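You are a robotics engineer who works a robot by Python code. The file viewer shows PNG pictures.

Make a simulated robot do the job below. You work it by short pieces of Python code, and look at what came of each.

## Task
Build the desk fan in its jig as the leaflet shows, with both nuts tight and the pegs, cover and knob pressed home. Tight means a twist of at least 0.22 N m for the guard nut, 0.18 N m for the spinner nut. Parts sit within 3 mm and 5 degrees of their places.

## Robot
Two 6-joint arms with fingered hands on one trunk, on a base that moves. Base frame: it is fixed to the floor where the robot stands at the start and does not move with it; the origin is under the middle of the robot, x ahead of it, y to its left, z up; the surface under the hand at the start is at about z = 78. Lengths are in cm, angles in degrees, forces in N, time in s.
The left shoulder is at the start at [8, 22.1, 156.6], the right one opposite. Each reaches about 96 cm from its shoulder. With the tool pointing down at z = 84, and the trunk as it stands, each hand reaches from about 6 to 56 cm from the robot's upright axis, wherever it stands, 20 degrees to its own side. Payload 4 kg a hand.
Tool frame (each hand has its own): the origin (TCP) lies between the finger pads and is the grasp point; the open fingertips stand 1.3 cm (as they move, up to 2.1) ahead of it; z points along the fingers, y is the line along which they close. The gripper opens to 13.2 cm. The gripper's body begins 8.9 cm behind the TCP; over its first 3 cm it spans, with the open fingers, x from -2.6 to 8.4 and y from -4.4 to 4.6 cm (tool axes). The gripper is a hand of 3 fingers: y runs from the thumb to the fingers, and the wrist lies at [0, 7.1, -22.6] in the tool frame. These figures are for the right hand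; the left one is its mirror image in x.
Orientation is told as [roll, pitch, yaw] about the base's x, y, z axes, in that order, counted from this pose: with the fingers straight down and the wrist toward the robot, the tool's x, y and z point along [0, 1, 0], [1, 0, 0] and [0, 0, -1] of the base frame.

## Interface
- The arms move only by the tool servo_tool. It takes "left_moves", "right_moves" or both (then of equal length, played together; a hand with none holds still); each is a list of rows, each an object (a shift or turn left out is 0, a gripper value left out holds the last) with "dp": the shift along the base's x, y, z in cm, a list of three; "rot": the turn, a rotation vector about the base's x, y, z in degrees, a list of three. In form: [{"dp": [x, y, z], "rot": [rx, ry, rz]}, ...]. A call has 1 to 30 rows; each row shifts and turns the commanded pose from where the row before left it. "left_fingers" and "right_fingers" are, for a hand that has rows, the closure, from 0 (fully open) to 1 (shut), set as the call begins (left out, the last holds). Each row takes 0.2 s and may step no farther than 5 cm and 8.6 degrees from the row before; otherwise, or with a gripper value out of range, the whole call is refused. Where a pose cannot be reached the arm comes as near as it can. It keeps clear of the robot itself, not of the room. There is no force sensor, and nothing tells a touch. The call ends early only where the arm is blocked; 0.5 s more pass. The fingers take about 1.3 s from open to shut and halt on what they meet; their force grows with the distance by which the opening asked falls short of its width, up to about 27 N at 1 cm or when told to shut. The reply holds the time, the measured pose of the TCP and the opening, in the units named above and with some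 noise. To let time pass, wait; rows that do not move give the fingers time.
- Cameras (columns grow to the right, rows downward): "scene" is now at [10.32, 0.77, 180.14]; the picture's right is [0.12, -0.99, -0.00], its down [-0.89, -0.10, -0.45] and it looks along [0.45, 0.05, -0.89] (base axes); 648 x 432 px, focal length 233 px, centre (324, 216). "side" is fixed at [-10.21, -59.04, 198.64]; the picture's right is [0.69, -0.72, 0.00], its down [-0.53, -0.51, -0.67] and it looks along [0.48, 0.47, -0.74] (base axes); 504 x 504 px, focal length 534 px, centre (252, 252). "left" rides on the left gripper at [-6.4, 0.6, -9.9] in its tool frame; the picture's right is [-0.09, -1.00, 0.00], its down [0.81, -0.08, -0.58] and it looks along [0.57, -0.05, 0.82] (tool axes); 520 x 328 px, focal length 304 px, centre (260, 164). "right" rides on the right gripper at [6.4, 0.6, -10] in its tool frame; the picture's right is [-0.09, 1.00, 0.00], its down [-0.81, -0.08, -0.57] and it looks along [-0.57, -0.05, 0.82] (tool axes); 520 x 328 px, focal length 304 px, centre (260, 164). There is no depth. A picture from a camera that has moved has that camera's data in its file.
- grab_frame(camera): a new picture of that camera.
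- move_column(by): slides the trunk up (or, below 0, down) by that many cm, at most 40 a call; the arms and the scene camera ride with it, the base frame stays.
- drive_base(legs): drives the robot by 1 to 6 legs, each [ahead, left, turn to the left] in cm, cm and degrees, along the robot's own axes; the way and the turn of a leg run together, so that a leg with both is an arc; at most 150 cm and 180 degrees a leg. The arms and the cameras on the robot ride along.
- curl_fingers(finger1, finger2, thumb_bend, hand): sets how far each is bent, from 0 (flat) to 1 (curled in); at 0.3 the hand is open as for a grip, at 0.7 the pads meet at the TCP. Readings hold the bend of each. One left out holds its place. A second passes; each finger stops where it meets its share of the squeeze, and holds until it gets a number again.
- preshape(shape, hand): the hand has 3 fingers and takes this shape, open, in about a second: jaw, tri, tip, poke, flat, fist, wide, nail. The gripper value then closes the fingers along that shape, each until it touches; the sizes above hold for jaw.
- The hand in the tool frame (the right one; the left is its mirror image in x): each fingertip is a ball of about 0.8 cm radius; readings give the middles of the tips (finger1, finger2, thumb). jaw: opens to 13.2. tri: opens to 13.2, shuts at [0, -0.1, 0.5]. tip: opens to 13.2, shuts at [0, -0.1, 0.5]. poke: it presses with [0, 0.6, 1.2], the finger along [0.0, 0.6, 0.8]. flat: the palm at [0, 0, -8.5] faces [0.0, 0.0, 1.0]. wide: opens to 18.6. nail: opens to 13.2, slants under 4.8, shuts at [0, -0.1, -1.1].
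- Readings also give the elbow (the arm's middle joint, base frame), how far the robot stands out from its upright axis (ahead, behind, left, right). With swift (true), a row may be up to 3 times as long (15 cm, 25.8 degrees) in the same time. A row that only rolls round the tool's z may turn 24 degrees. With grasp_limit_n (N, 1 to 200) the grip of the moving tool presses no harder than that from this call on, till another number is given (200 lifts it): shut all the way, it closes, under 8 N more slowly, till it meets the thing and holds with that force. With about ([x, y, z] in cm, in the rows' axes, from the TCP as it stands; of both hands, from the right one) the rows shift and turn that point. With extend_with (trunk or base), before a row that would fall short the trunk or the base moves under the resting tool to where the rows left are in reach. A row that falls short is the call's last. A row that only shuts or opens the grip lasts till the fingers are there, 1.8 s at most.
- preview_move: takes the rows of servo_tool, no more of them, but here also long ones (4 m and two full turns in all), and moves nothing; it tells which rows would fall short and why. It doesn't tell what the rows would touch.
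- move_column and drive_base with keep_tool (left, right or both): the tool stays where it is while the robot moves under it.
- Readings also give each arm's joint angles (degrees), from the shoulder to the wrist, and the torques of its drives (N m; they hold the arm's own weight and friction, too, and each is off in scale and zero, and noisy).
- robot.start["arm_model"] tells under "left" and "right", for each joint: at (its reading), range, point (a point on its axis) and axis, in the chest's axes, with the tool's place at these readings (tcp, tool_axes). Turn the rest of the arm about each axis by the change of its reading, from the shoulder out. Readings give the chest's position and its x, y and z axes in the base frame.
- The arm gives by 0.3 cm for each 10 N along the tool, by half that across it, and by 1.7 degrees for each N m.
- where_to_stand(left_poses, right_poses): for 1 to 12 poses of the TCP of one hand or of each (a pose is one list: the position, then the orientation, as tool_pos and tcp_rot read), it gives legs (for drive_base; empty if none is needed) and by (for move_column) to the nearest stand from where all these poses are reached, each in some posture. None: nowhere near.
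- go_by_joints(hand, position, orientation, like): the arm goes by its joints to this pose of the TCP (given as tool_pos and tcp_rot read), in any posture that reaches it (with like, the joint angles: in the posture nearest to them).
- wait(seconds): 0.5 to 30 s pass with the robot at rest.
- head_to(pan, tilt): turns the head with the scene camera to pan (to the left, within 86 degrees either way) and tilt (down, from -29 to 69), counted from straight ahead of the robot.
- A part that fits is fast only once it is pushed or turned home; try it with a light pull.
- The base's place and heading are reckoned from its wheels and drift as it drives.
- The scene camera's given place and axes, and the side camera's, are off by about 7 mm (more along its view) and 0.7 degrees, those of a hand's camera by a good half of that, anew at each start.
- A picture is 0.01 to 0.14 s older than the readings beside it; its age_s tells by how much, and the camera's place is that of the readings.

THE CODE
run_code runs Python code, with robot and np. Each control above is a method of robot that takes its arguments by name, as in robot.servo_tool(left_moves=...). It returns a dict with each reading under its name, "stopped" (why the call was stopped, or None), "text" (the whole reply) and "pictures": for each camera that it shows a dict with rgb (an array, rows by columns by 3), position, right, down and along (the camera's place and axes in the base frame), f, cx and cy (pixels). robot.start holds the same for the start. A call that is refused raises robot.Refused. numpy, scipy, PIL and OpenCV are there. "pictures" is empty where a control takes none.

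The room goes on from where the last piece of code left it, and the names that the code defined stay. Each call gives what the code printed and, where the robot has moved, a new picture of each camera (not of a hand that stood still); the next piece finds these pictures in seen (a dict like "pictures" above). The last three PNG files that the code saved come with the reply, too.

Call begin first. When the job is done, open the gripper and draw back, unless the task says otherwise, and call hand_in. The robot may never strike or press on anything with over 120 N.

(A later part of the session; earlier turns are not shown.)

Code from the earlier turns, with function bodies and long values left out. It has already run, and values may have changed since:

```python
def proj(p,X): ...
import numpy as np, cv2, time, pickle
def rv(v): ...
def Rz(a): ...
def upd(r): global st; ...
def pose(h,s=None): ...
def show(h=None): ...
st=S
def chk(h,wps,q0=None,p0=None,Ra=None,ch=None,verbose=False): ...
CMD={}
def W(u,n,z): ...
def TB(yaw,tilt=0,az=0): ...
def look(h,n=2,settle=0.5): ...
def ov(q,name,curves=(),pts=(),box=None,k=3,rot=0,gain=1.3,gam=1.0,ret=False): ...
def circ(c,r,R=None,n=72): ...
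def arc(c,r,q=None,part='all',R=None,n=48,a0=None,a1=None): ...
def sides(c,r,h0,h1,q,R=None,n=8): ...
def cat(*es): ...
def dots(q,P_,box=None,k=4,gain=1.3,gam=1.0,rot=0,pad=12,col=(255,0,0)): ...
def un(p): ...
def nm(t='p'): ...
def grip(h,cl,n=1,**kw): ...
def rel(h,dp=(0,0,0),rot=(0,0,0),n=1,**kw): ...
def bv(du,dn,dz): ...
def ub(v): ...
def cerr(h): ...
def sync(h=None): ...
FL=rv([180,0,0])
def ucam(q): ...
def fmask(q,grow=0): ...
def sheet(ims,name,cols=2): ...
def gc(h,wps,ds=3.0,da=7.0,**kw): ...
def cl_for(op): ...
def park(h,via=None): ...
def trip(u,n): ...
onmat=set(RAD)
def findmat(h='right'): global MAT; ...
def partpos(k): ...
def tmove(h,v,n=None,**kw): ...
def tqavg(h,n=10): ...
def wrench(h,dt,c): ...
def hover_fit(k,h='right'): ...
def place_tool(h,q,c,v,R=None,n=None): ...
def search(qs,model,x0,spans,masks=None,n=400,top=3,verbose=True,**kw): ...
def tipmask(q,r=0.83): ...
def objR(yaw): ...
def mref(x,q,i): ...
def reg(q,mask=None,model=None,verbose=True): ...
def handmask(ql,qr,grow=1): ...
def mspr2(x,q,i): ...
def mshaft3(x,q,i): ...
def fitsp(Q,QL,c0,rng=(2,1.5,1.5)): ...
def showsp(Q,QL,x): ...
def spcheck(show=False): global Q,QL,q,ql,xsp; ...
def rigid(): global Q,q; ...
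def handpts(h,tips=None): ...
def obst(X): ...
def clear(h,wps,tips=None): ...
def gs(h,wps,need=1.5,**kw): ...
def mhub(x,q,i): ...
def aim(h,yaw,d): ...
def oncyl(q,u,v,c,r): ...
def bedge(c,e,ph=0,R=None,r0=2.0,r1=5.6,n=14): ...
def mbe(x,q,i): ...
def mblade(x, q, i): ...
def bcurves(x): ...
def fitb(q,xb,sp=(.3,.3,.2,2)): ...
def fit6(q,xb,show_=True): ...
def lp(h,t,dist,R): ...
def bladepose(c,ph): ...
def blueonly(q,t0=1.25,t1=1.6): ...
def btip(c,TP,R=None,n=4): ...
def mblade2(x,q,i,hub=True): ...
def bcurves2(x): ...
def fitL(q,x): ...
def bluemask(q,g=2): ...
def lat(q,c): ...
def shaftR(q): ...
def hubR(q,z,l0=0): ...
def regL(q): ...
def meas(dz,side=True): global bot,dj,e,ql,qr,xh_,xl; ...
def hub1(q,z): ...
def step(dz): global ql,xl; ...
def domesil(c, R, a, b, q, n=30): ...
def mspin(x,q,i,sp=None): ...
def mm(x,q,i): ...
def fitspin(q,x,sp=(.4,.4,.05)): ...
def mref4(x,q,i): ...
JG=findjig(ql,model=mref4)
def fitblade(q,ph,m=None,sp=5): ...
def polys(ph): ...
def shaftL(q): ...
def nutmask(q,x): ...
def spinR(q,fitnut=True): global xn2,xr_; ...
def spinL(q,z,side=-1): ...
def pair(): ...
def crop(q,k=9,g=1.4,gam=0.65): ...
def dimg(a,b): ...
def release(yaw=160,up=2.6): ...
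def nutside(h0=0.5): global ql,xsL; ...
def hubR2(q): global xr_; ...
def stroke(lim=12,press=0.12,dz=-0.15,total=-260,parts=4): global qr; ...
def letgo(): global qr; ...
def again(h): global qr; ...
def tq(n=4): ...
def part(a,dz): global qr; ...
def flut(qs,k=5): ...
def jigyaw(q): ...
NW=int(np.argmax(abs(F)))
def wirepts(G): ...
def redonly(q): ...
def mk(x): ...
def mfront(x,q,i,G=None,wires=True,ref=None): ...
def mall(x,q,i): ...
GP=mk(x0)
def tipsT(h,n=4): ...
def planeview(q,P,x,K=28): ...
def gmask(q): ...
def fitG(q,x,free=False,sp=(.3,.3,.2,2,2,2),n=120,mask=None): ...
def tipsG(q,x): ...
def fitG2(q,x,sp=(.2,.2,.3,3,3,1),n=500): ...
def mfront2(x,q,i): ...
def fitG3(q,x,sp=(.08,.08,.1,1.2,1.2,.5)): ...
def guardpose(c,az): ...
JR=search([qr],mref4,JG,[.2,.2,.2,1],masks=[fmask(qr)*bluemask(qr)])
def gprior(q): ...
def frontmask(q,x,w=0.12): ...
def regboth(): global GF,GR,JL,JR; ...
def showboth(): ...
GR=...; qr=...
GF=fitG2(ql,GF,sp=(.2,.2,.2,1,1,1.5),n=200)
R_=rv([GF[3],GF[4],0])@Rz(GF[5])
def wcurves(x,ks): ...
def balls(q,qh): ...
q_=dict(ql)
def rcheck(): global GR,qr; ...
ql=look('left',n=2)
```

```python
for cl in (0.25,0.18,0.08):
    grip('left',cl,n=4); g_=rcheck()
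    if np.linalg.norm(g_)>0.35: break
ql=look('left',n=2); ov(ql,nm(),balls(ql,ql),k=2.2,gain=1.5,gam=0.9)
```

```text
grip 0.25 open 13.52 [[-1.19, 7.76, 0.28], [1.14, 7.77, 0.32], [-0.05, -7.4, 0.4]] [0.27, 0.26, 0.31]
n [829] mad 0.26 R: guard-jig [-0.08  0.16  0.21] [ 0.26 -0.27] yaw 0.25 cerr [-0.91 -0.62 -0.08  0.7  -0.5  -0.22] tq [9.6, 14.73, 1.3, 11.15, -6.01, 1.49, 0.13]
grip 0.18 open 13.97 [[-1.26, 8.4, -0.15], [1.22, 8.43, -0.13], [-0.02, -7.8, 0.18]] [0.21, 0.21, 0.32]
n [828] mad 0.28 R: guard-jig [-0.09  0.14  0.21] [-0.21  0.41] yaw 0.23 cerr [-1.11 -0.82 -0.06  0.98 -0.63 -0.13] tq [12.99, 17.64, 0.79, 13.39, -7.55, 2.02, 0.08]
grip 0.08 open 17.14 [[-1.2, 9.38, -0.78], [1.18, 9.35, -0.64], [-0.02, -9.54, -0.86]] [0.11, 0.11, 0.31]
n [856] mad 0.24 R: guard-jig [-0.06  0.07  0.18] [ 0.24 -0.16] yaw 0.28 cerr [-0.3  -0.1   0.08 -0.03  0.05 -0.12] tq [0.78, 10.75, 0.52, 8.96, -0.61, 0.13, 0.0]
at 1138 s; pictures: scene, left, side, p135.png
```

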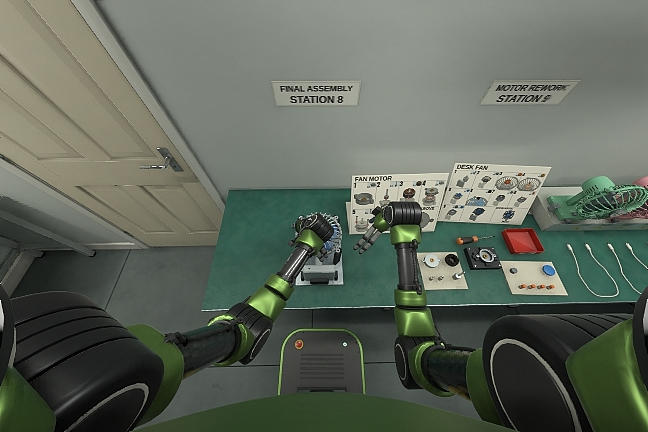

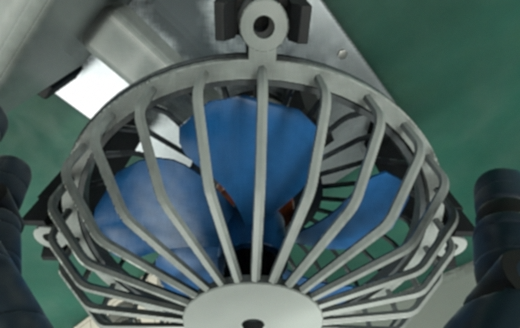

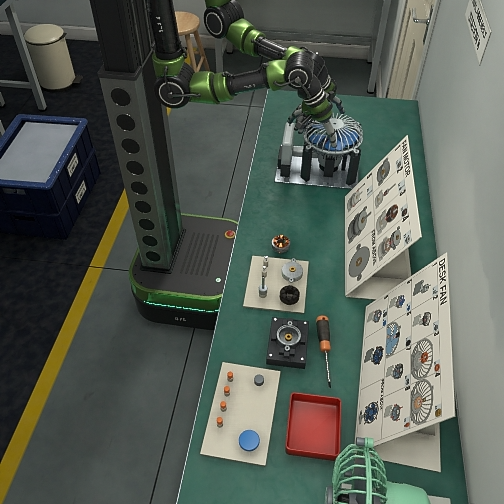

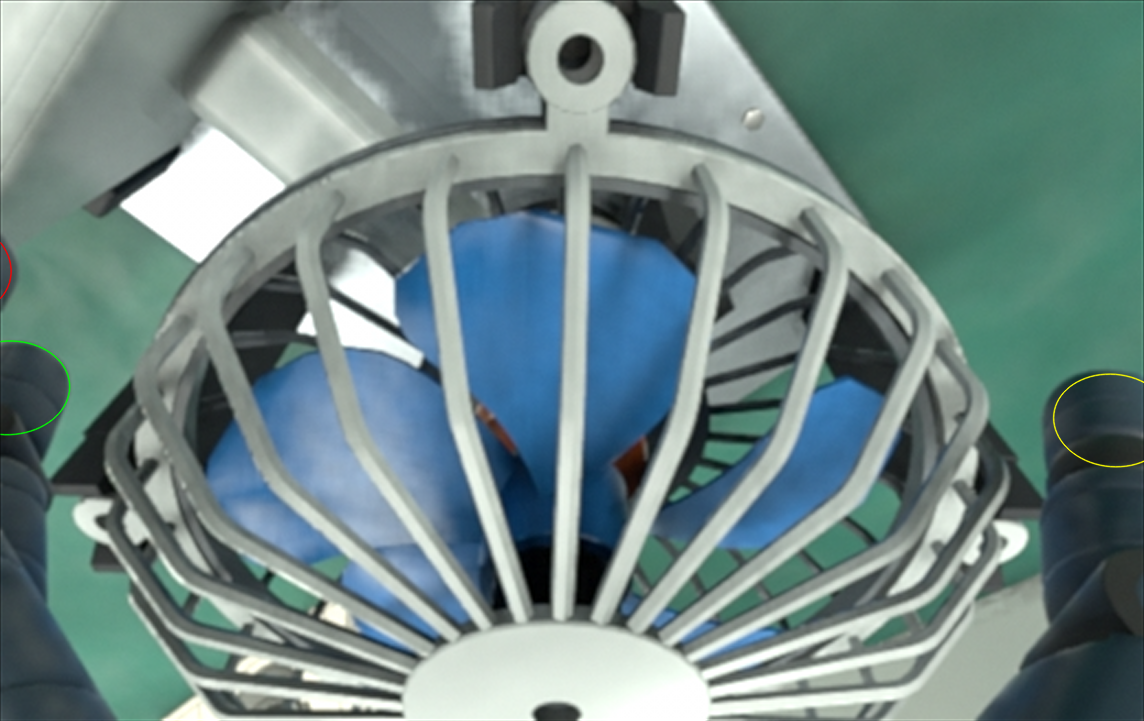

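```python
grip('left',0.0,n=3); sync('left')
rel('left',[0,0,5],n=5); rel('left',[0,0,6],n=2)
upd(robot.preshape(shape='jaw',hand='left')); sync('left')
TOPR,TOPZ=9.9,97.0
cq=[]
for yaw,d,dist,tz in [(-130,bv(-0.6,0.8,-1.1),32,93),(-135,bv(-1,0.5,-0.12),31,93.5)]:
    R=aim('left',yaw,d); p=lp('left',np.r_[JG[:2],tz],dist,R); wp=[(p,R)]
    print(un(p),chk('left',wp),clear('left',wp))
    try: gs('left',wp,need=1.0); cq.append(look('left',n=4))
    except Exception as ex: print(ex)
for q in cq:
    c=proj(q,np.r_[JG[:2],93]); ov(q,nm(),[],box=(c[0]-145,c[1]-100,c[0]+145,c[1]+85),k=5,gain=1.2,rot=2)
```

```text
grip 0.0 open 18.56 [[-1.29, 10.05, -1.22], [1.21, 10.3, -1.25], [0.05, -10.35, -1.48]] [0.03, 0.02, 0.16]
[118.98  32.55 107.68] (np.float64(0.0), np.float64(21.0), array([ -28.,   -6.,    0.,  119.,  -37.,  -94., -109.])) 6.4
[127.72  35.03  95.16] (np.float64(0.9), np.float64(0.0), array([  20.,  -13.,    0.,   93.,   43.,  -46., -172.])) 6.5
unreachable (np.float64(0.9), np.float64(0.0), array([  20.,  -13.,    0.,   93.,   43.,  -46., -172.]))
at 1144 s; pictures: scene, left, side, p136.png
```

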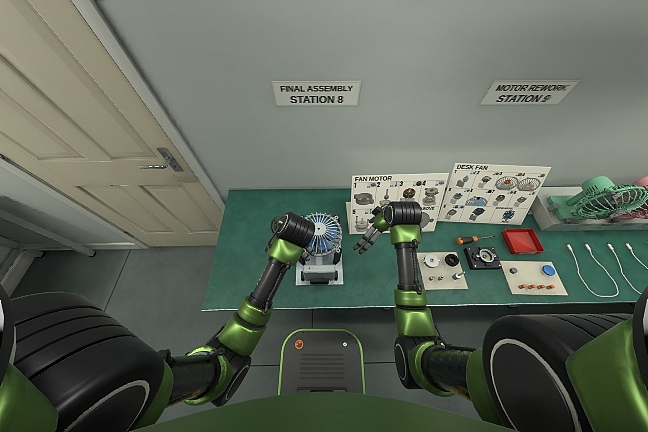

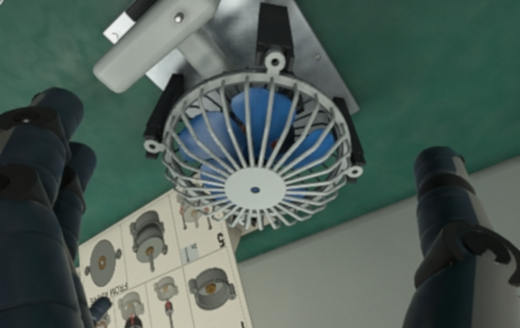

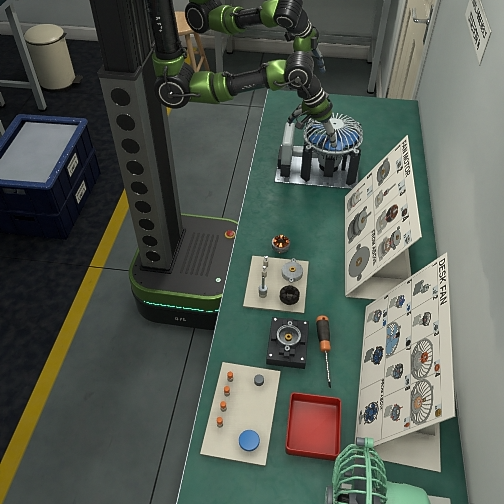

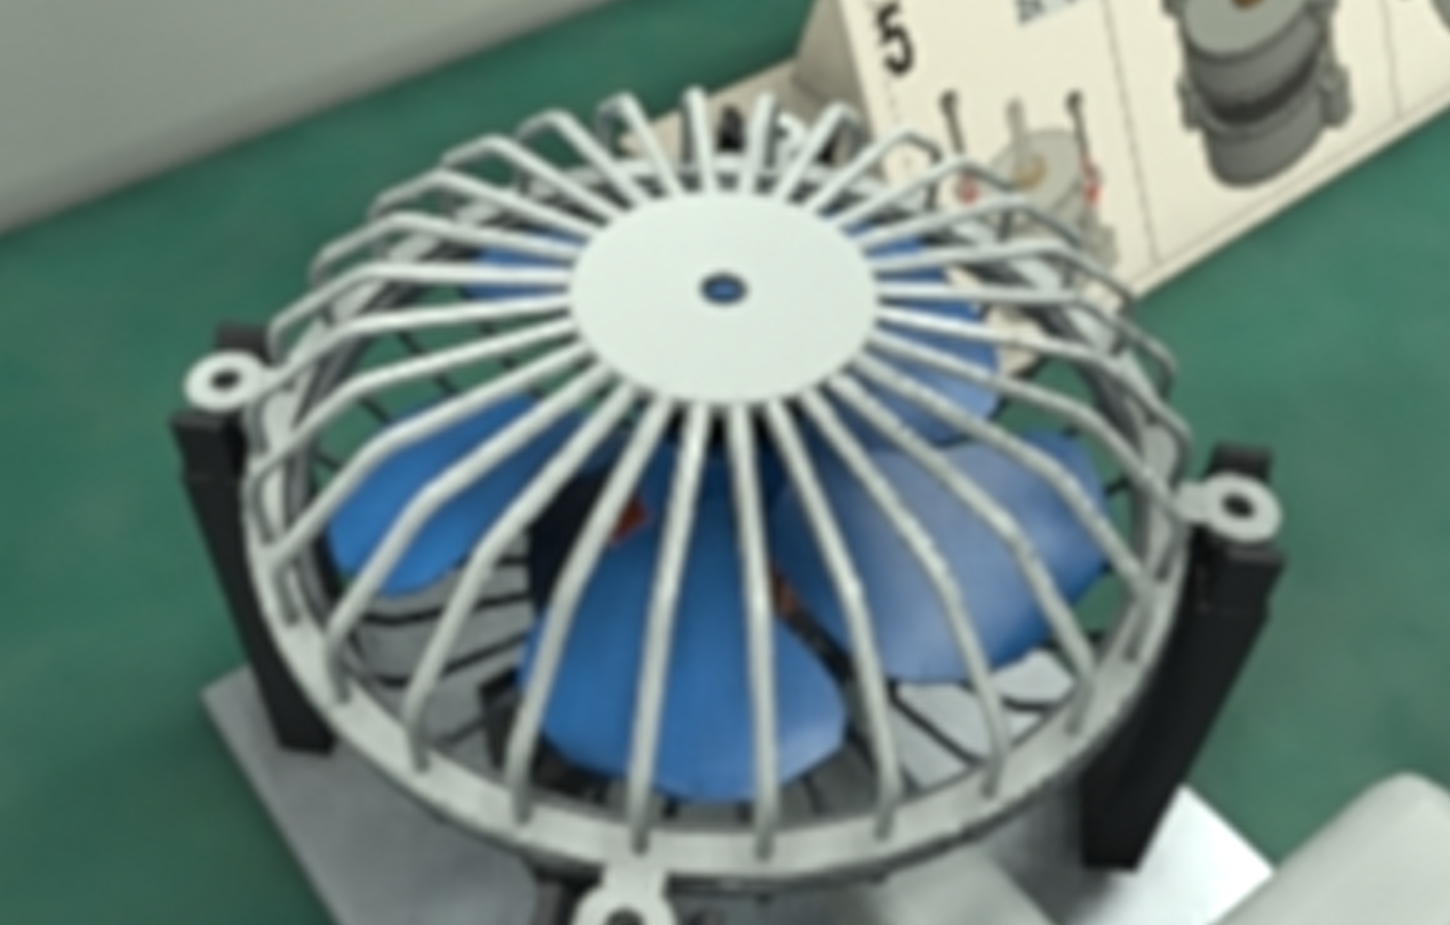

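```python
for h,yaw,d,dist,tz in [('left',-122,bv(-1,0.75,-0.06),29,92.4),('right',125,bv(1,0.6,-0.06),29,92.4)]:
    R=aim(h,yaw,d); p=lp(h,np.r_[JG[:2],tz],dist,R); wp=[(p+bv(3 if h=='left' else -2,-2,8),R),(p,R)]
    print(un(p),chk(h,wp),clear(h,wp))
    try:
        gs(h,wp,need=1.0); q=look(h,n=5); cq.append(q)
        c=proj(q,np.r_[JG[:2],93]); ov(q,nm(),[],box=(c[0]-145,c[1]-75,c[0]+145,c[1]+70),k=5,gain=1.5,gam=0.85,rot=2)
    except Exception as ex: print(ex)
```

```text
[124.35  33.27  92.83] (np.float64(0.0), np.float64(1.9), array([  14.,  -18.,    0.,   91.,   50.,  -30., -170.])) 2.4
[95.99 34.75 92.84] (np.float64(0.0), np.float64(3.9), array([  10.,  -15.,    0.,   88.,   48.,  -33., -168.])) 3.2
at 1150 s; pictures: scene, right, left, side, p137.png, p138.png
```

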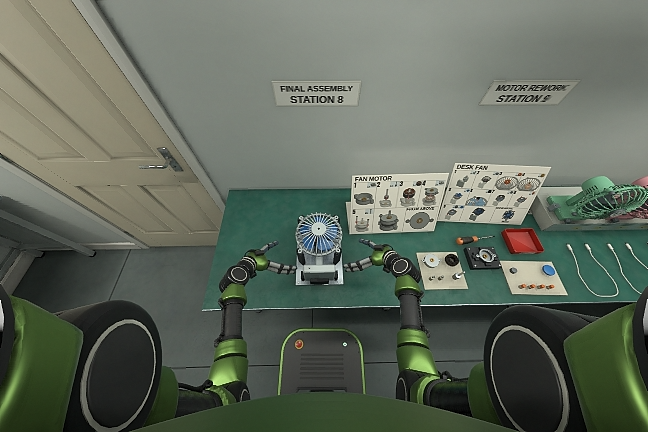

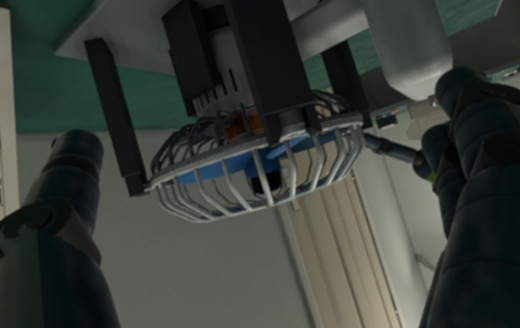

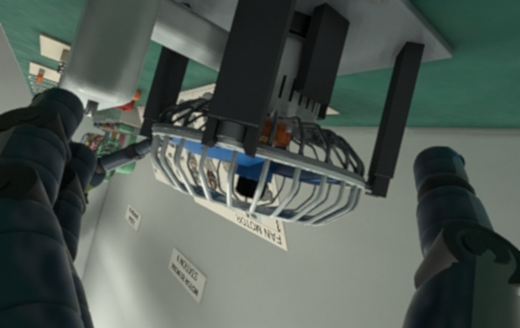

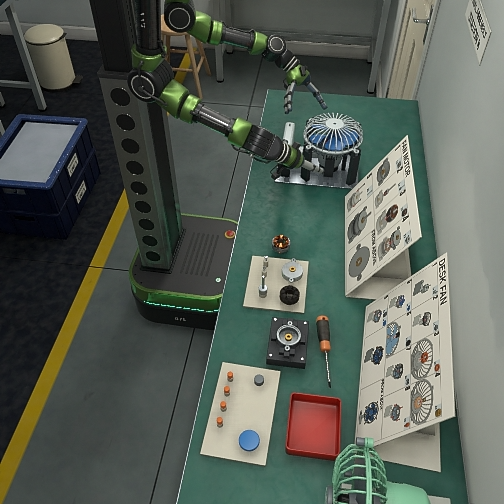

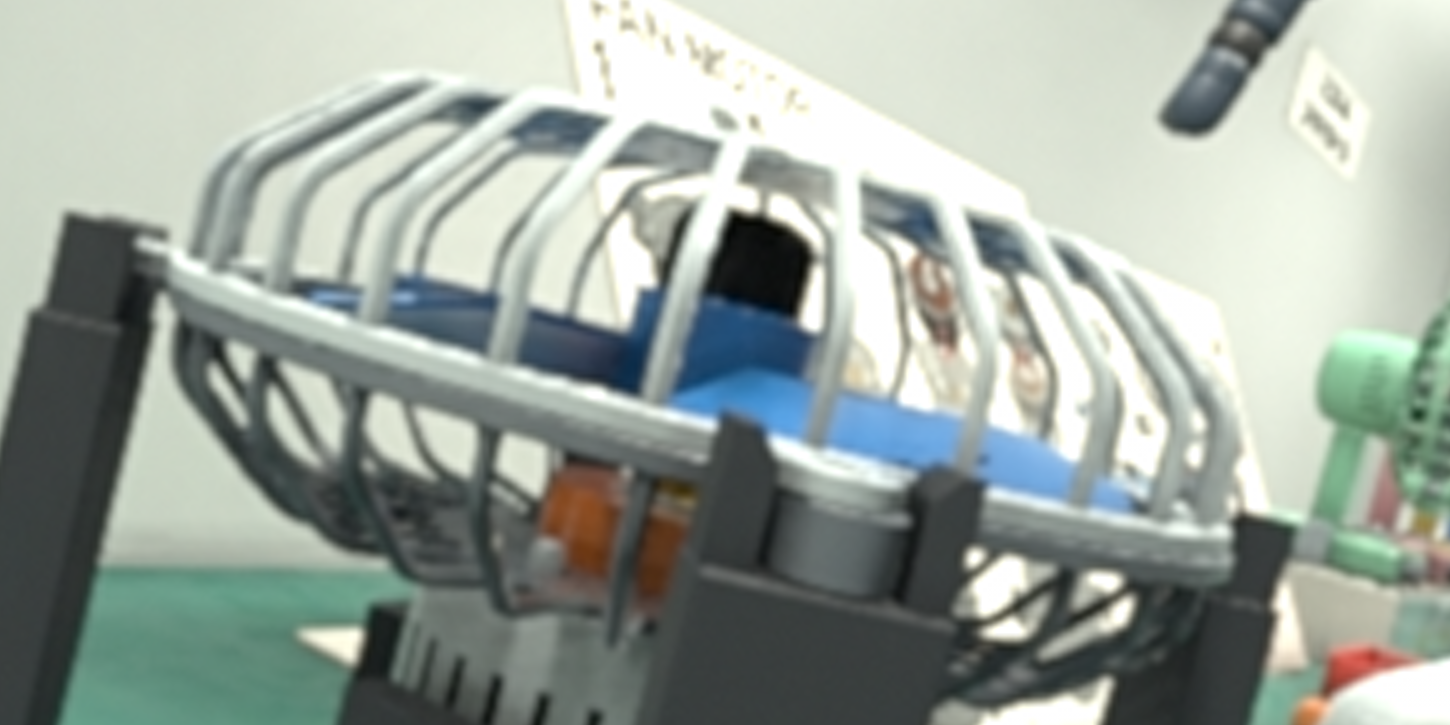

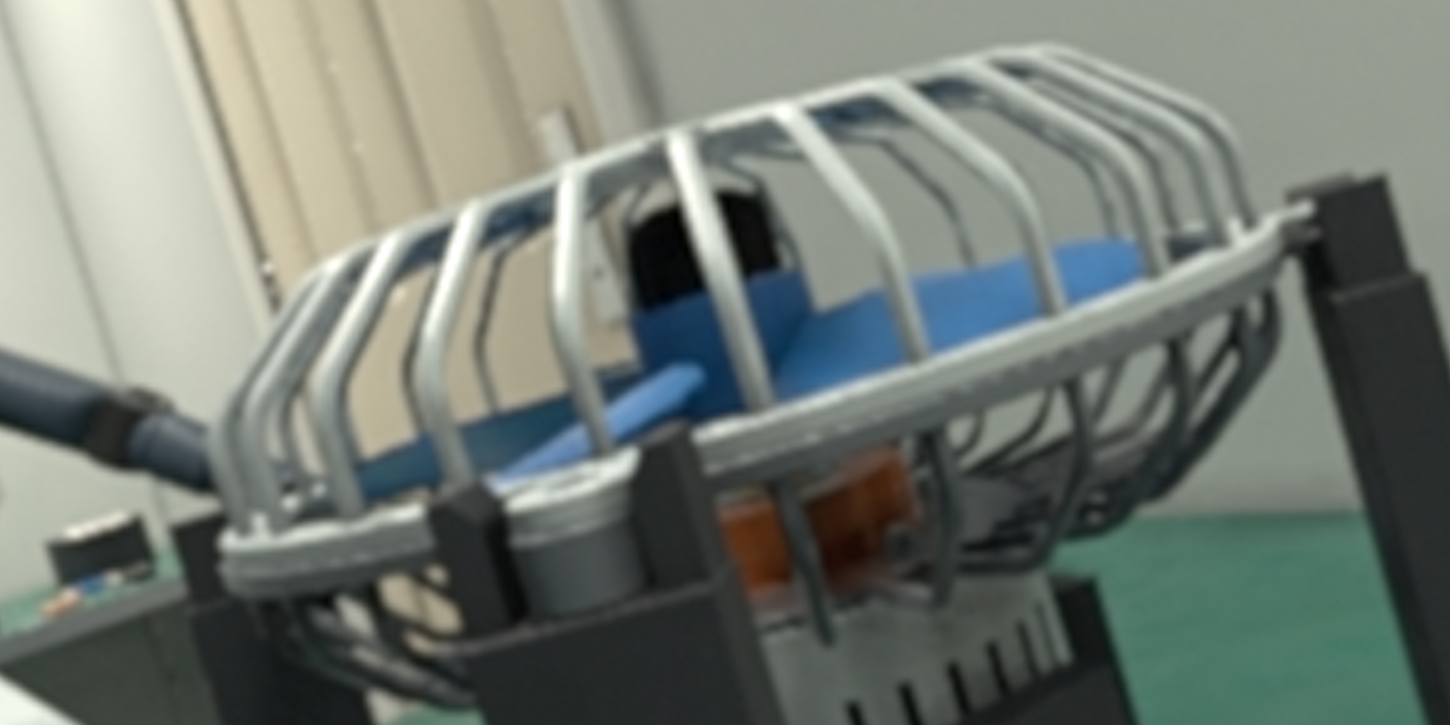

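```python
QS=dict(left=cq[-2],right=cq[-1])
p,R=CMD['left']; gs('left',[(p+bv(3,-2,10),R),(W(124,40,108),TB(-130))],need=1.0)
for s in ('tri','tip','nail','poke','fist'):
    upd(robot.preshape(shape=s,hand='left')); print(s,st['left_opening'],st['left_fingertips'],st['left_bend'])
    if s in('tri','tip','nail'):
        for cl in (0.8,0.95): grip('left',cl,n=5,grasp_limit_n=10)
    if s in('poke','fist'): ov(look('left',n=1),nm(),[],k=1.5,gain=1.5)
upd(robot.preshape(shape='jaw',hand='left')); grip('left',0.97,n=6); sync('left')
```

```text
tri 13.17 [[-1.22, 7.46, 0.49], [1.19, 7.4, 0.52], [-0.02, -7.6, 0.45]] [0.3, 0.3, 0.27]
grip 0.8 open 2.57 [[-1.25, 2.12, 0.44], [1.14, 2.15, 0.42], [0.03, -2.19, 0.38]] [0.62, 0.62, 0.62]
grip 0.95 open 0.64 [[-1.2, 1.1, 0.53], [1.21, 1.05, 0.52], [-0.01, -1.4, 0.38]] [0.68, 0.68, 0.68]
tip 13.14 [[-1.21, 6.89, 0.77], [1.17, 6.77, 0.75], [-0.01, -7.22, 0.53]] [0.33, 0.34, 0.3]
grip 0.8 open 2.44 [[-1.17, 2.03, 0.64], [1.2, 2.13, 0.59], [-0.02, -2.19, 0.46]] [0.62, 0.62, 0.62]
grip 0.95 open 0.57 [[-1.13, 1.18, 0.51], [1.2, 1.22, 0.51], [-0.03, -1.19, 0.38]] [0.68, 0.68, 0.68]
nail 13.16 [[-1.25, 7.07, 0.71], [1.18, 7.04, 0.67], [-0.03, -7.24, 0.49]] [0.32, 0.32, 0.3]
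grip 0.8 open 2.76 [[-1.2, 2.1, -1.09], [1.27, 2.16, -1.12], [-0.03, -2.21, -1.16]] [0.67, 0.67, 0.48]
grip 0.95 open 0.63 [[-1.22, 1.0, -1.12], [1.27, 1.09, -1.09], [-0.04, -1.19, -1.25]] [0.73, 0.73, 0.56]
poke 0.03 [[-1.19, 1.42, -2.0], [1.23, 1.42, -1.95], [-0.02, 2.52, -1.27]] [0.74, 0.74, 0.73]
fist 0.03 [[-1.19, -3.42, -7.5], [1.13, -3.51, -7.49], [0.03, -0.05, 0.72]] [1.0, 1.0, 0.7]
grip 0.97 open 0.0 [[-1.21, -2.84, -2.05], [1.25, -2.77, -1.89], [-0.02, 0.23, 0.1]] [0.91, 0.9, 0.7]
at 1181 s; pictures: scene, left, side, p139.png, p140.png
```

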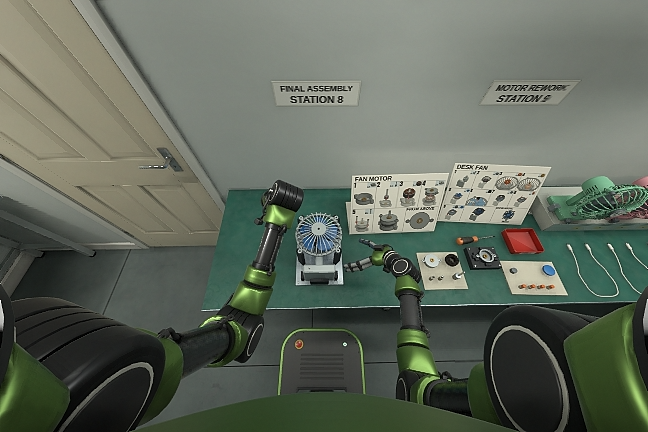

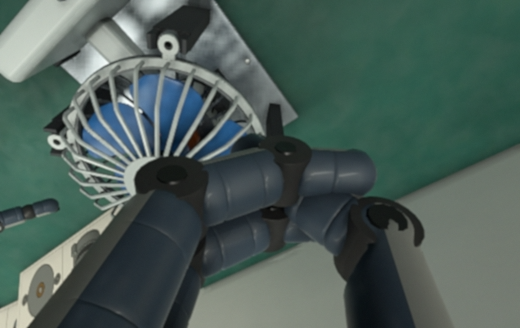

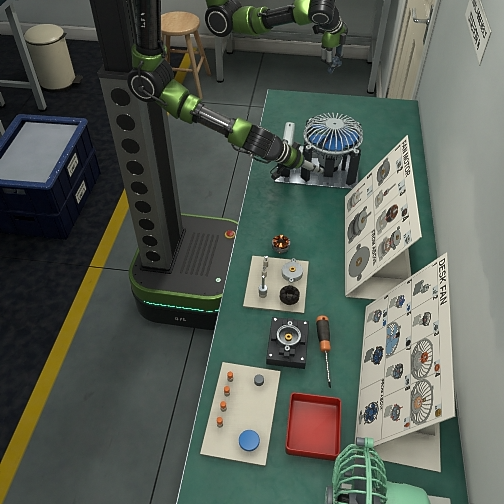

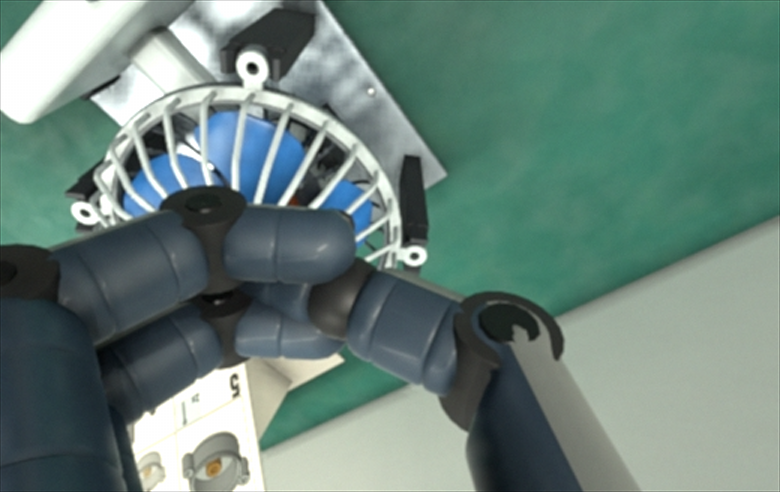

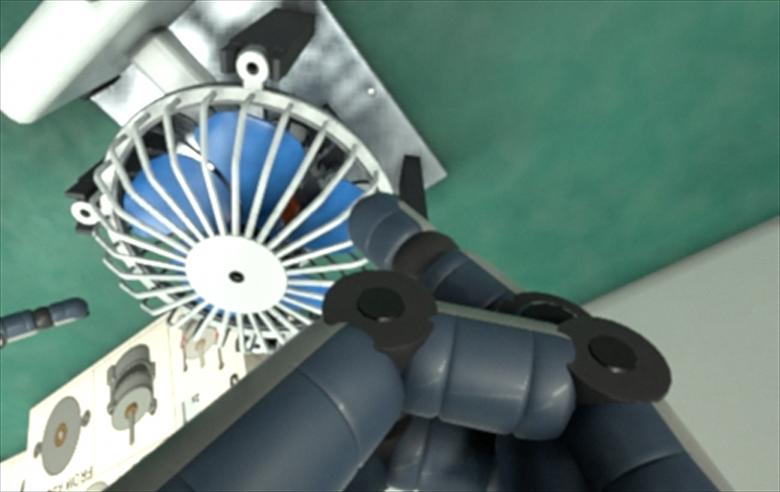

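```python
for kw in [dict(finger1=0.95,finger2=0.95),dict(thumb_bend=0.3),dict(thumb_bend=0.3),dict(finger1=0.3,finger2=0.3),dict(finger1=0.3,finger2=0.3)]:
    upd(robot.curl_fingers(hand='left',**kw)); print(kw,st['left_fingertips'],st['left_bend'])
upd(robot.preshape(shape='jaw',hand='left')); grip('left',0.0,n=4)
```

```text
{'finger1': 0.95, 'finger2': 0.95} [[-1.23, -3.11, -3.05], [1.21, -3.06, -2.67], [0.0, -0.08, 0.02]] [0.95, 0.94, 0.74]
{'thumb_bend': 0.3} [[-1.23, -2.94, -2.82], [1.16, -2.83, -2.66], [0.04, 0.2, 0.25]] [0.94, 0.93, 0.7]
{'thumb_bend': 0.3} [[-1.18, -2.76, -2.94], [1.15, -2.6, -2.76], [0.01, 0.31, 0.3]] [0.94, 0.92, 0.7]
{'finger1': 0.3, 'finger2': 0.3} [[-1.26, -2.72, -2.48], [1.29, -2.61, -2.33], [-0.02, 0.0, 0.64]] [0.92, 0.91, 0.7]
{'finger1': 0.3, 'finger2': 0.3} [[-1.1, -2.85, -2.5], [1.17, -2.7, -2.27], [0.03, -0.46, 1.0]] [0.92, 0.9, 0.7]
grip 0.0 open 13.18 [[-1.19, 7.39, 0.5], [1.15, 7.39, 0.52], [-0.02, -7.62, 0.51]] [0.3, 0.3, 0.19]
at 1191 s; pictures: scene, left, side
```

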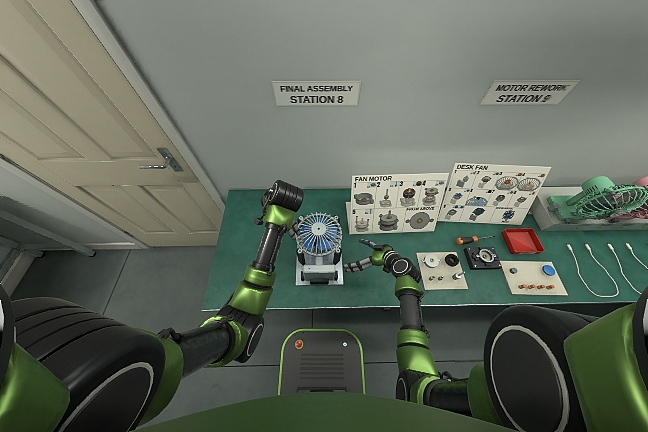

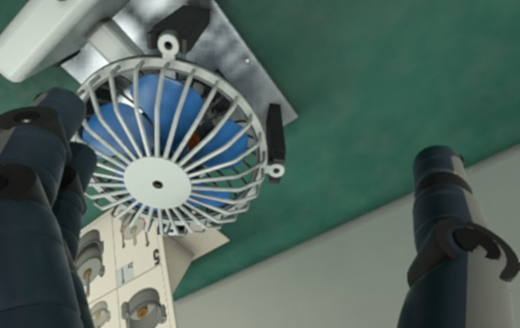

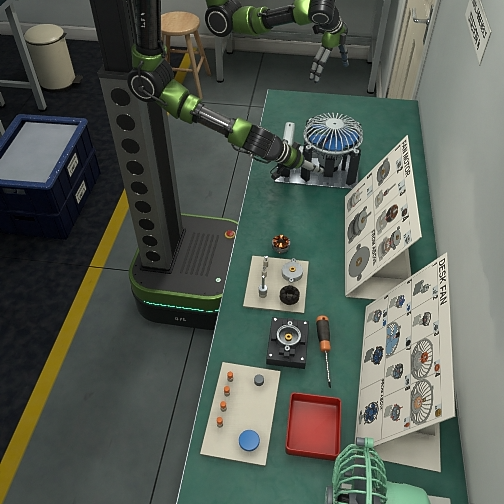

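```python
sync('left'); grip('left',0.88,n=6,grasp_limit_n=20)
RB=TB(-135); HUB=np.r_[GR[:2],96.85]
gc('left',[(HUB+[0,0,9],RB),(HUB+[0,0,3.5],RB)])
ql=look('left',n=2)
def fithub(q,x,m=None):
    x=search([redonly(q)],lambda x,q,i:cat(arc(x[:3],GP['rh'],n=80),arc(x[:3],GP['hh'],n=20)),x,[.3,.3,.3],masks=[tipmask(q,1.0) if m is None else m],n=200,rng=(3,2,1.5))
    print('hub',un(x),'in hand',FL@q['tR'].T@(x-q['tp'])); return x
HUB=fithub(ql,HUB)
place_tool('left',ql,HUB,[0,0,-1.75],RB,n=3); upd(robot.wait(seconds=0.5)); T0=tqavg('left',4); q0=look('right',n=4); ims=[]
def rim(q):
    c=proj(q0,JG[:3]+Rz(JG[3])@[7.74,7.74,3.3] if False else JG[:3]+bv(-7.6,-7.9,3.3)); return ov(q,'',[],box=(c[0]-50,c[1]-24,c[0]+40,c[1]+24),k=8.5,gain=1.6,gam=0.85,rot=2,ret=True)
ims=[rim(q0)]
for i in range(4):
    rel('left',[0,0,-0.22],n=1); upd(robot.wait(seconds=0.5)); T1=tqavg('left',3)
    w=wrench('left',T1[0]-T0[0],pose('left')[0])[0]; print(w,T1[2]-T0[2],st['left_fingertips'])
    if abs(w[2])>11 or (T1[2]-T0[2])[2]>0.4: break
ims.append(rim(look('right',n=4)))
rel('left',[0,0,1.5],n=3); ims.append(rim(look('right',n=4)))
sheet(ims,nm(),2)
```

```text
grip 0.88 open 1.65 [[-1.23, 1.51, 0.43], [1.23, 1.53, 0.58], [0.05, -1.7, 0.4]] [0.66, 0.66, 0.65]
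n [60] mad 0.32 hub [110.7   43.89  96.67] in hand [-0.16  0.14 -3.58]
[-0.44  0.65 -0.05 -0.23 -0.1  -0.04] [-0.01 -0.01 -0.02  0.    0.   -0.  ] [[-1.23, 1.51, 0.43], [1.23, 1.53, 0.58], [0.05, -1.7, 0.4]]
[ 1.3  -2.26 -3.53  0.29  0.2   0.03] [ 0.03 -0.1   0.14 -0.05  0.05  0.  ] [[-1.23, 1.51, 0.43], [1.23, 1.53, 0.58], [0.05, -1.7, 0.4]]
[ 0.56 -1.59 -9.01 -0.07  0.09 -0.1 ] [ 0.06 -0.07  0.35 -0.24  0.09 -0.1 ] [[-1.2, 1.61, 0.52], [1.09, 1.58, 0.5], [0.03, -1.71, 0.42]]
[  1.51  -6.   -16.34   0.41  -0.18   0.05] [-0.03  0.    0.55 -0.24 -0.   -0.1 ] [[-1.2, 1.61, 0.52], [1.09, 1.58, 0.5], [0.08, -1.66, 0.34]]
at 1214 s; pictures: scene, left, side, p141.png
```

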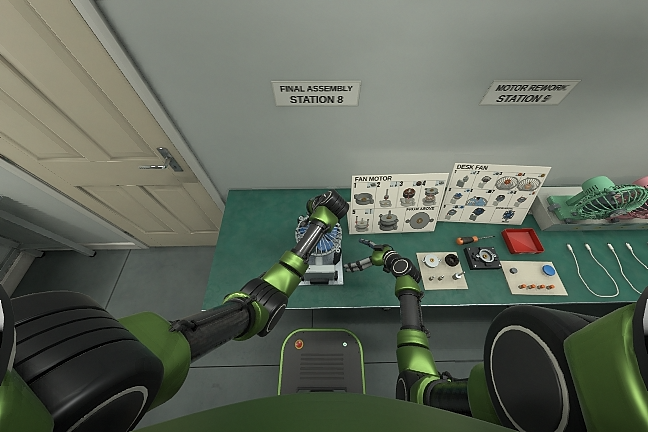

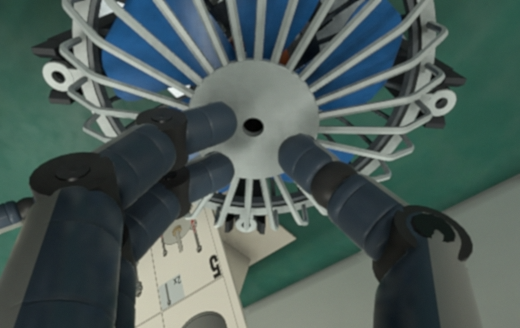

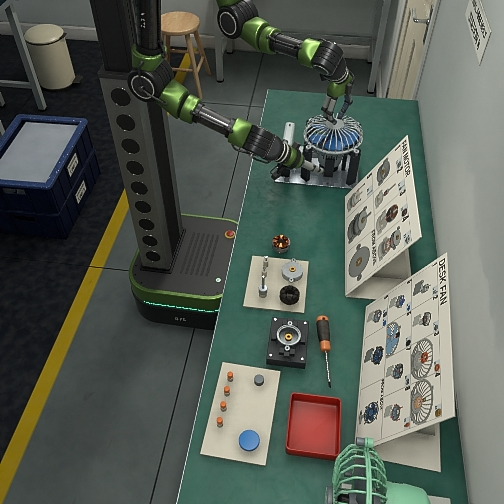

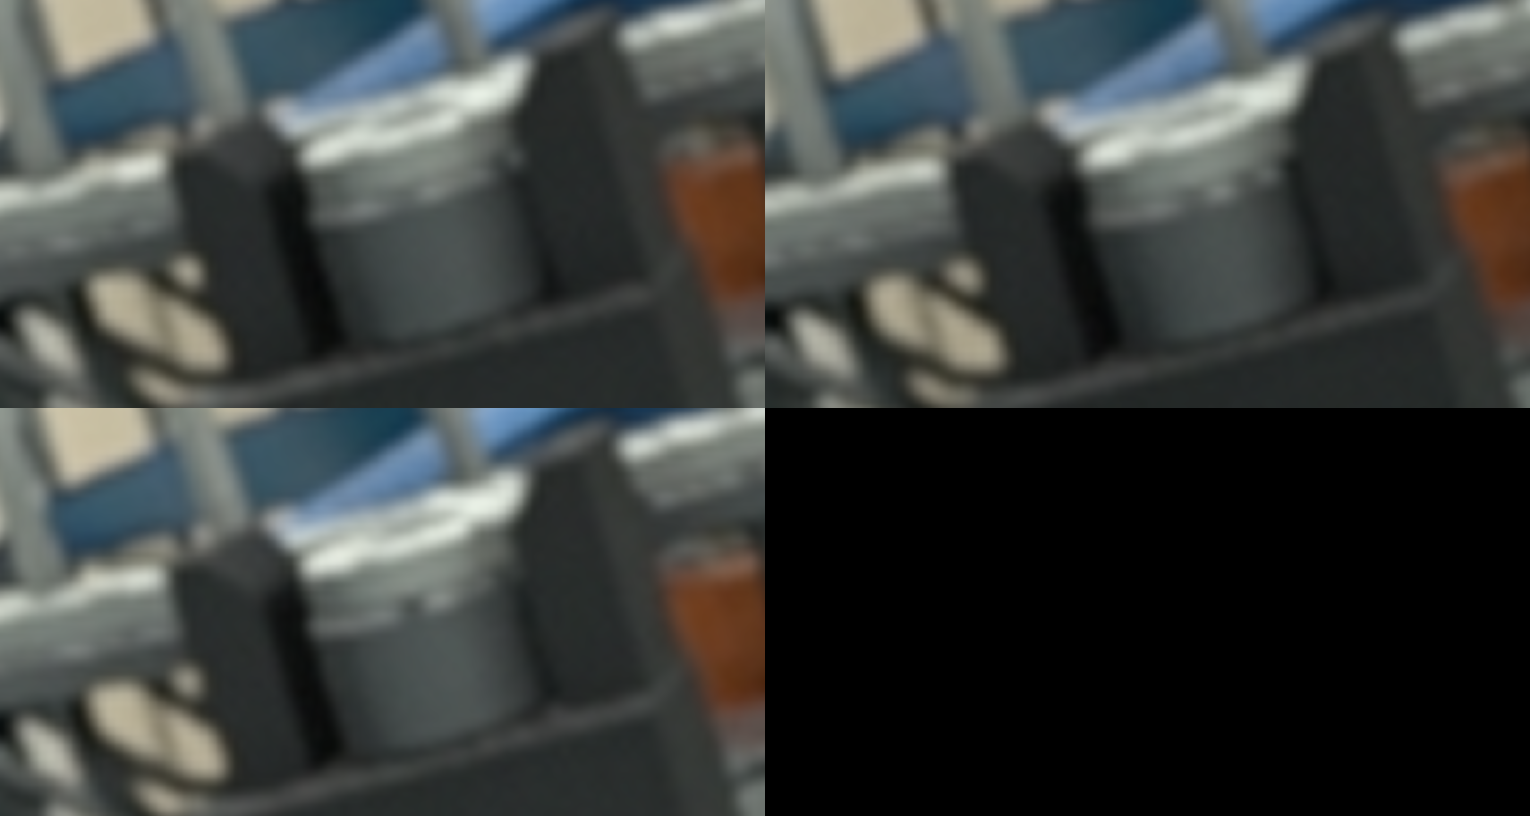

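```python
rel('left',[0,0,6],n=2); grip('left',0.0,n=4); sync()
p,R=CMD['right']; gs('right',[(p+bv(-3,-2,10),R)],need=1.0)
park('left'); park('right')
GOFF=GR-np.r_[JR[:3],0,0,JR[3]]; print(GOFF)
trip(34,-12); findmat(); print({k:un(partpos(k)) for k in onmat})
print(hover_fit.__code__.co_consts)
```

```text
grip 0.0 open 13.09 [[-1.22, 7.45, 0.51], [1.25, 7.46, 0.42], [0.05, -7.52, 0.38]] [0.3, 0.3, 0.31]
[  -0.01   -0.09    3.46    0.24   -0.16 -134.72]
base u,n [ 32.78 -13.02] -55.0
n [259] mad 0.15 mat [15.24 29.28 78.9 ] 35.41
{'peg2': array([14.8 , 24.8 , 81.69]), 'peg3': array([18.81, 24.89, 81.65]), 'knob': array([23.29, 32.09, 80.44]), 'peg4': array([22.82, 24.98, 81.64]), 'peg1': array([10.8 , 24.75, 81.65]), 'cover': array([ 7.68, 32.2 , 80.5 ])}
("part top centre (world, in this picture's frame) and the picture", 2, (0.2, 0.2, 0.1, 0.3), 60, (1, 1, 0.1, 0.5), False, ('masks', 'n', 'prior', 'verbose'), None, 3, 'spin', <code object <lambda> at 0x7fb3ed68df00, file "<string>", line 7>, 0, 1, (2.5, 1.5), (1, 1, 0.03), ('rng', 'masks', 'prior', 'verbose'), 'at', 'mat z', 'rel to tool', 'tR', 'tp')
at 1229 s; pictures: scene, right, left, side
```

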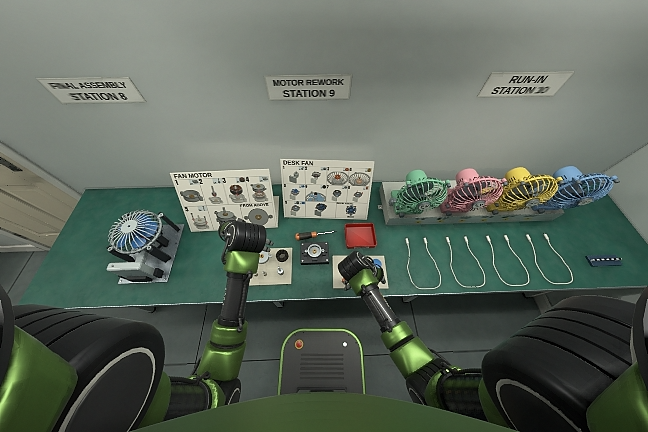

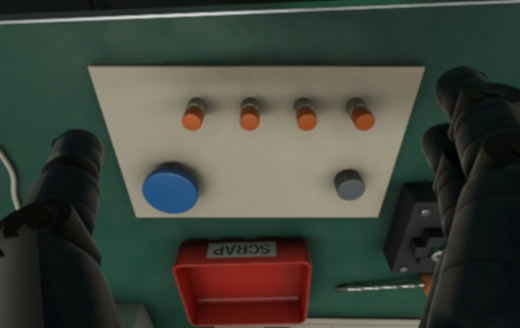

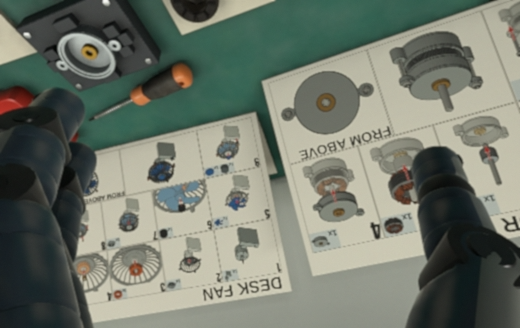

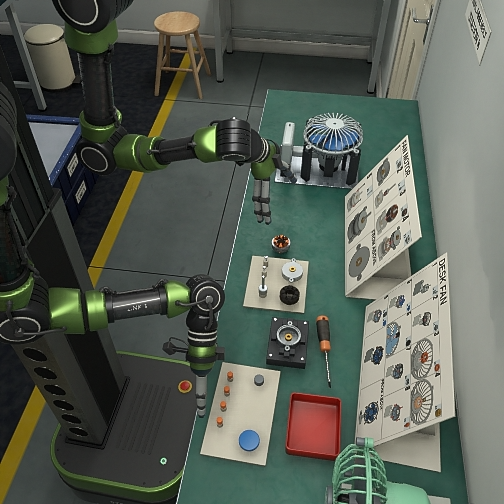

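```python
def orangeonly(q):
    a=np.asarray(q['rgb']).astype(float); b=np.clip(a[...,0]-a[...,1]*1.05,0,None)
    q2={k:v for k,v in q.items() if k in('position','right','down','along','f','cx','cy','tp','tR','tips')}
    q2['rgb']=np.repeat(np.clip(b*3,0,255)[...,None],3,2).astype(np.uint8); return q2
PR,PHh=0.655,1.4
def mpeg(x,q,i):
    R=rv([x[3],x[4],0]) if len(x)>3 else np.eye(3); c=np.array(x[:3])     # c: centre of the head's top
    return cat(arc(c,PR-0.02,q,'far',R=R,n=24),sides(c,PR,-PHh+0.1,-0.1,q,R=R,n=10),arc(c-R[:,2]*PHh,PR,q,'near',R=R,n=20))
def fitpeg(q,x,sp=(.4,.4,.15)):
    x=search([orangeonly(q)],mpeg,x[:3],list(sp),masks=[tipmask(q,0.85)],n=250,prior=np.array([1,1,0.1]))
    print(un(x),'in hand',FL@q['tR'].T@(x-q['tp']),cerr('right')); return x
RP=TB(155); VP=np.array([0,-0.31,0.0])
def hoverpeg(k):
    global q,PG
    PG=partpos(k); grip('right',cl_for(1.9),n=1,grasp_limit_n=5)
    gc('right',[(PG+[0,0,7],RP),(PG+[0,0,3.2],RP)])
    q=look('right',n=2); PG=fitpeg(q,PG)
    place_tool('right',q,PG,VP-[0,0,1.7],RP,n=2)
    q=look('right',n=2); PG=fitpeg(q,PG)
hoverpeg('peg1'); print(q['tips'])
sheet([dots(q,mpeg(PG,q,0)[0],box=(170,50,370,200),k=5,gain=1.6)],nm(),1)
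```

```text
grip 0.856 open 1.87 [[1.2, 1.83, 0.5], [-1.21, 1.86, 0.46], [0.01, -1.78, 0.39]] [0.64, 0.64, 0.65]
n [39] mad 0.15 [10.94 24.77 81.7 ] in hand [-0.26 -0.06 -3.27] [-0.07  0.01  0.09  0.08 -0.18  0.2 ]
n [41] mad 0.17 [10.83 24.62 81.7 ] in hand [ 0.3  -0.22 -1.68] [ 0.17 -0.2   0.06 -0.25  0.1   0.28]
[[ 1.2   1.83  0.5 ]
 [-1.21  1.86  0.46]
 [ 0.01 -1.78  0.39]]
at 1236 s; pictures: scene, right, side, p142.png
```

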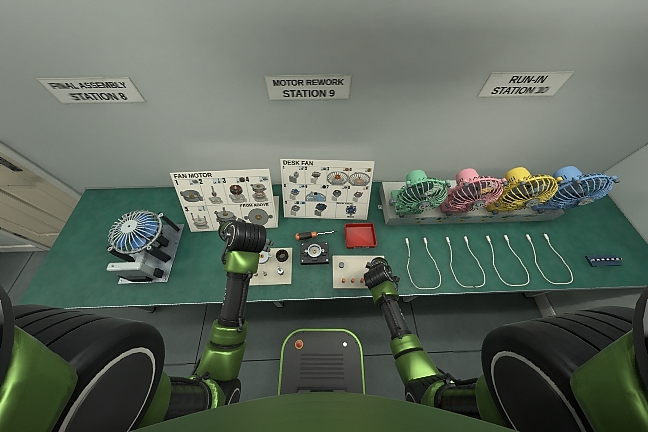

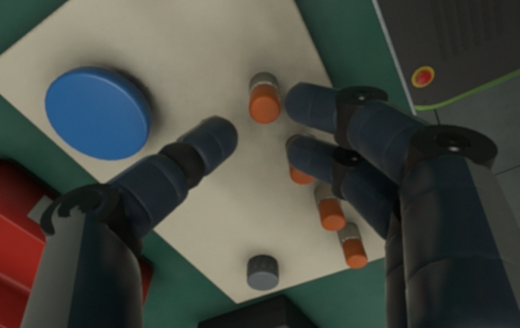

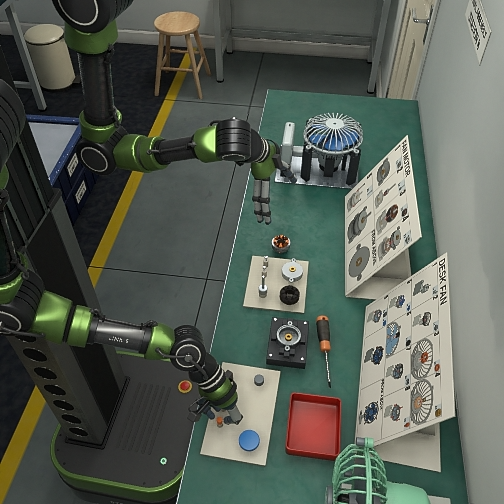

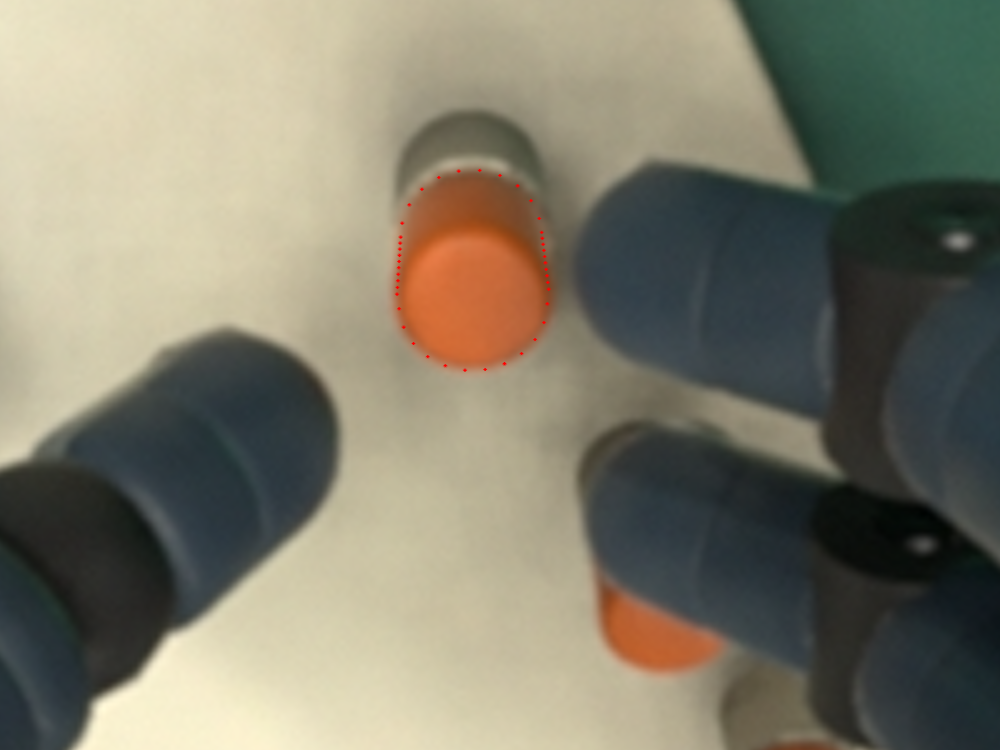

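```python
VP=np.array([0,-0.35,0.0])
def centre(fit,V,tol=0.08,it=4,h='right'):
    global q
    for i in range(it):
        q=look(h,n=2); x=fit(q); v=FL@q['tR'].T@(x[:3]-q['tp'])-V
        if np.abs(v[:2]).max()<tol and abs(v[2])<0.12: break
        tmove(h,v*(0.75 if np.linalg.norm(v)<0.5 else 1.0),n=None)
    return x
def fp(q):
    global PG
    PG=fitpeg(q,PG,(.25,.25,.15)); return PG
def grabpeg():
    global q,xp
    tmove('right',(FL@q['tR'].T@(PG-q['tp'])-VP)*[0.6,0.6,1],n=3)
    centre(fp,VP)
    grip('right',1.0,n=8,grasp_limit_n=5)
    q=look('right',n=3); u=ucam(q)
    xp=search([orangeonly(u)],mpeg,np.r_[VP,0,0],[.15,.15,.15,4,4],masks=[tipmask(q,0.8)],n=300); print('held',xp,q['tips'])
grabpeg()
sheet([dots(ucam(q),mpeg(xp,ucam(q),0)[0],box=(170,50,370,200),k=5,gain=1.6)],nm(),1)
```

```text
n [40] mad 0.19 [10.85 24.64 81.77] in hand [ 0.09 -0.28  0.  ] [ 0.1  -0.14  0.08 -0.25  0.1   0.28]
n [38] mad 0.2 [10.84 24.59 81.73] in hand [ 0.05 -0.41  0.08] [ 0.08 -0.16  0.02 -0.25  0.1   0.28]
grip 1.0 open 0.28 [[1.22, 1.18, 0.47], [-1.22, 0.8, 0.48], [0.0, -1.01, 0.38]] [0.68, 0.7, 0.7]
n [21] mad 0.15 held [ 0.07 -0.45  0.14  2.32  1.64] [[ 1.22  1.18  0.47]
 [-1.22  0.8   0.48]
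 [ 0.   -1.01  0.38]]
at 1241 s; pictures: scene, right, side, p143.png
```

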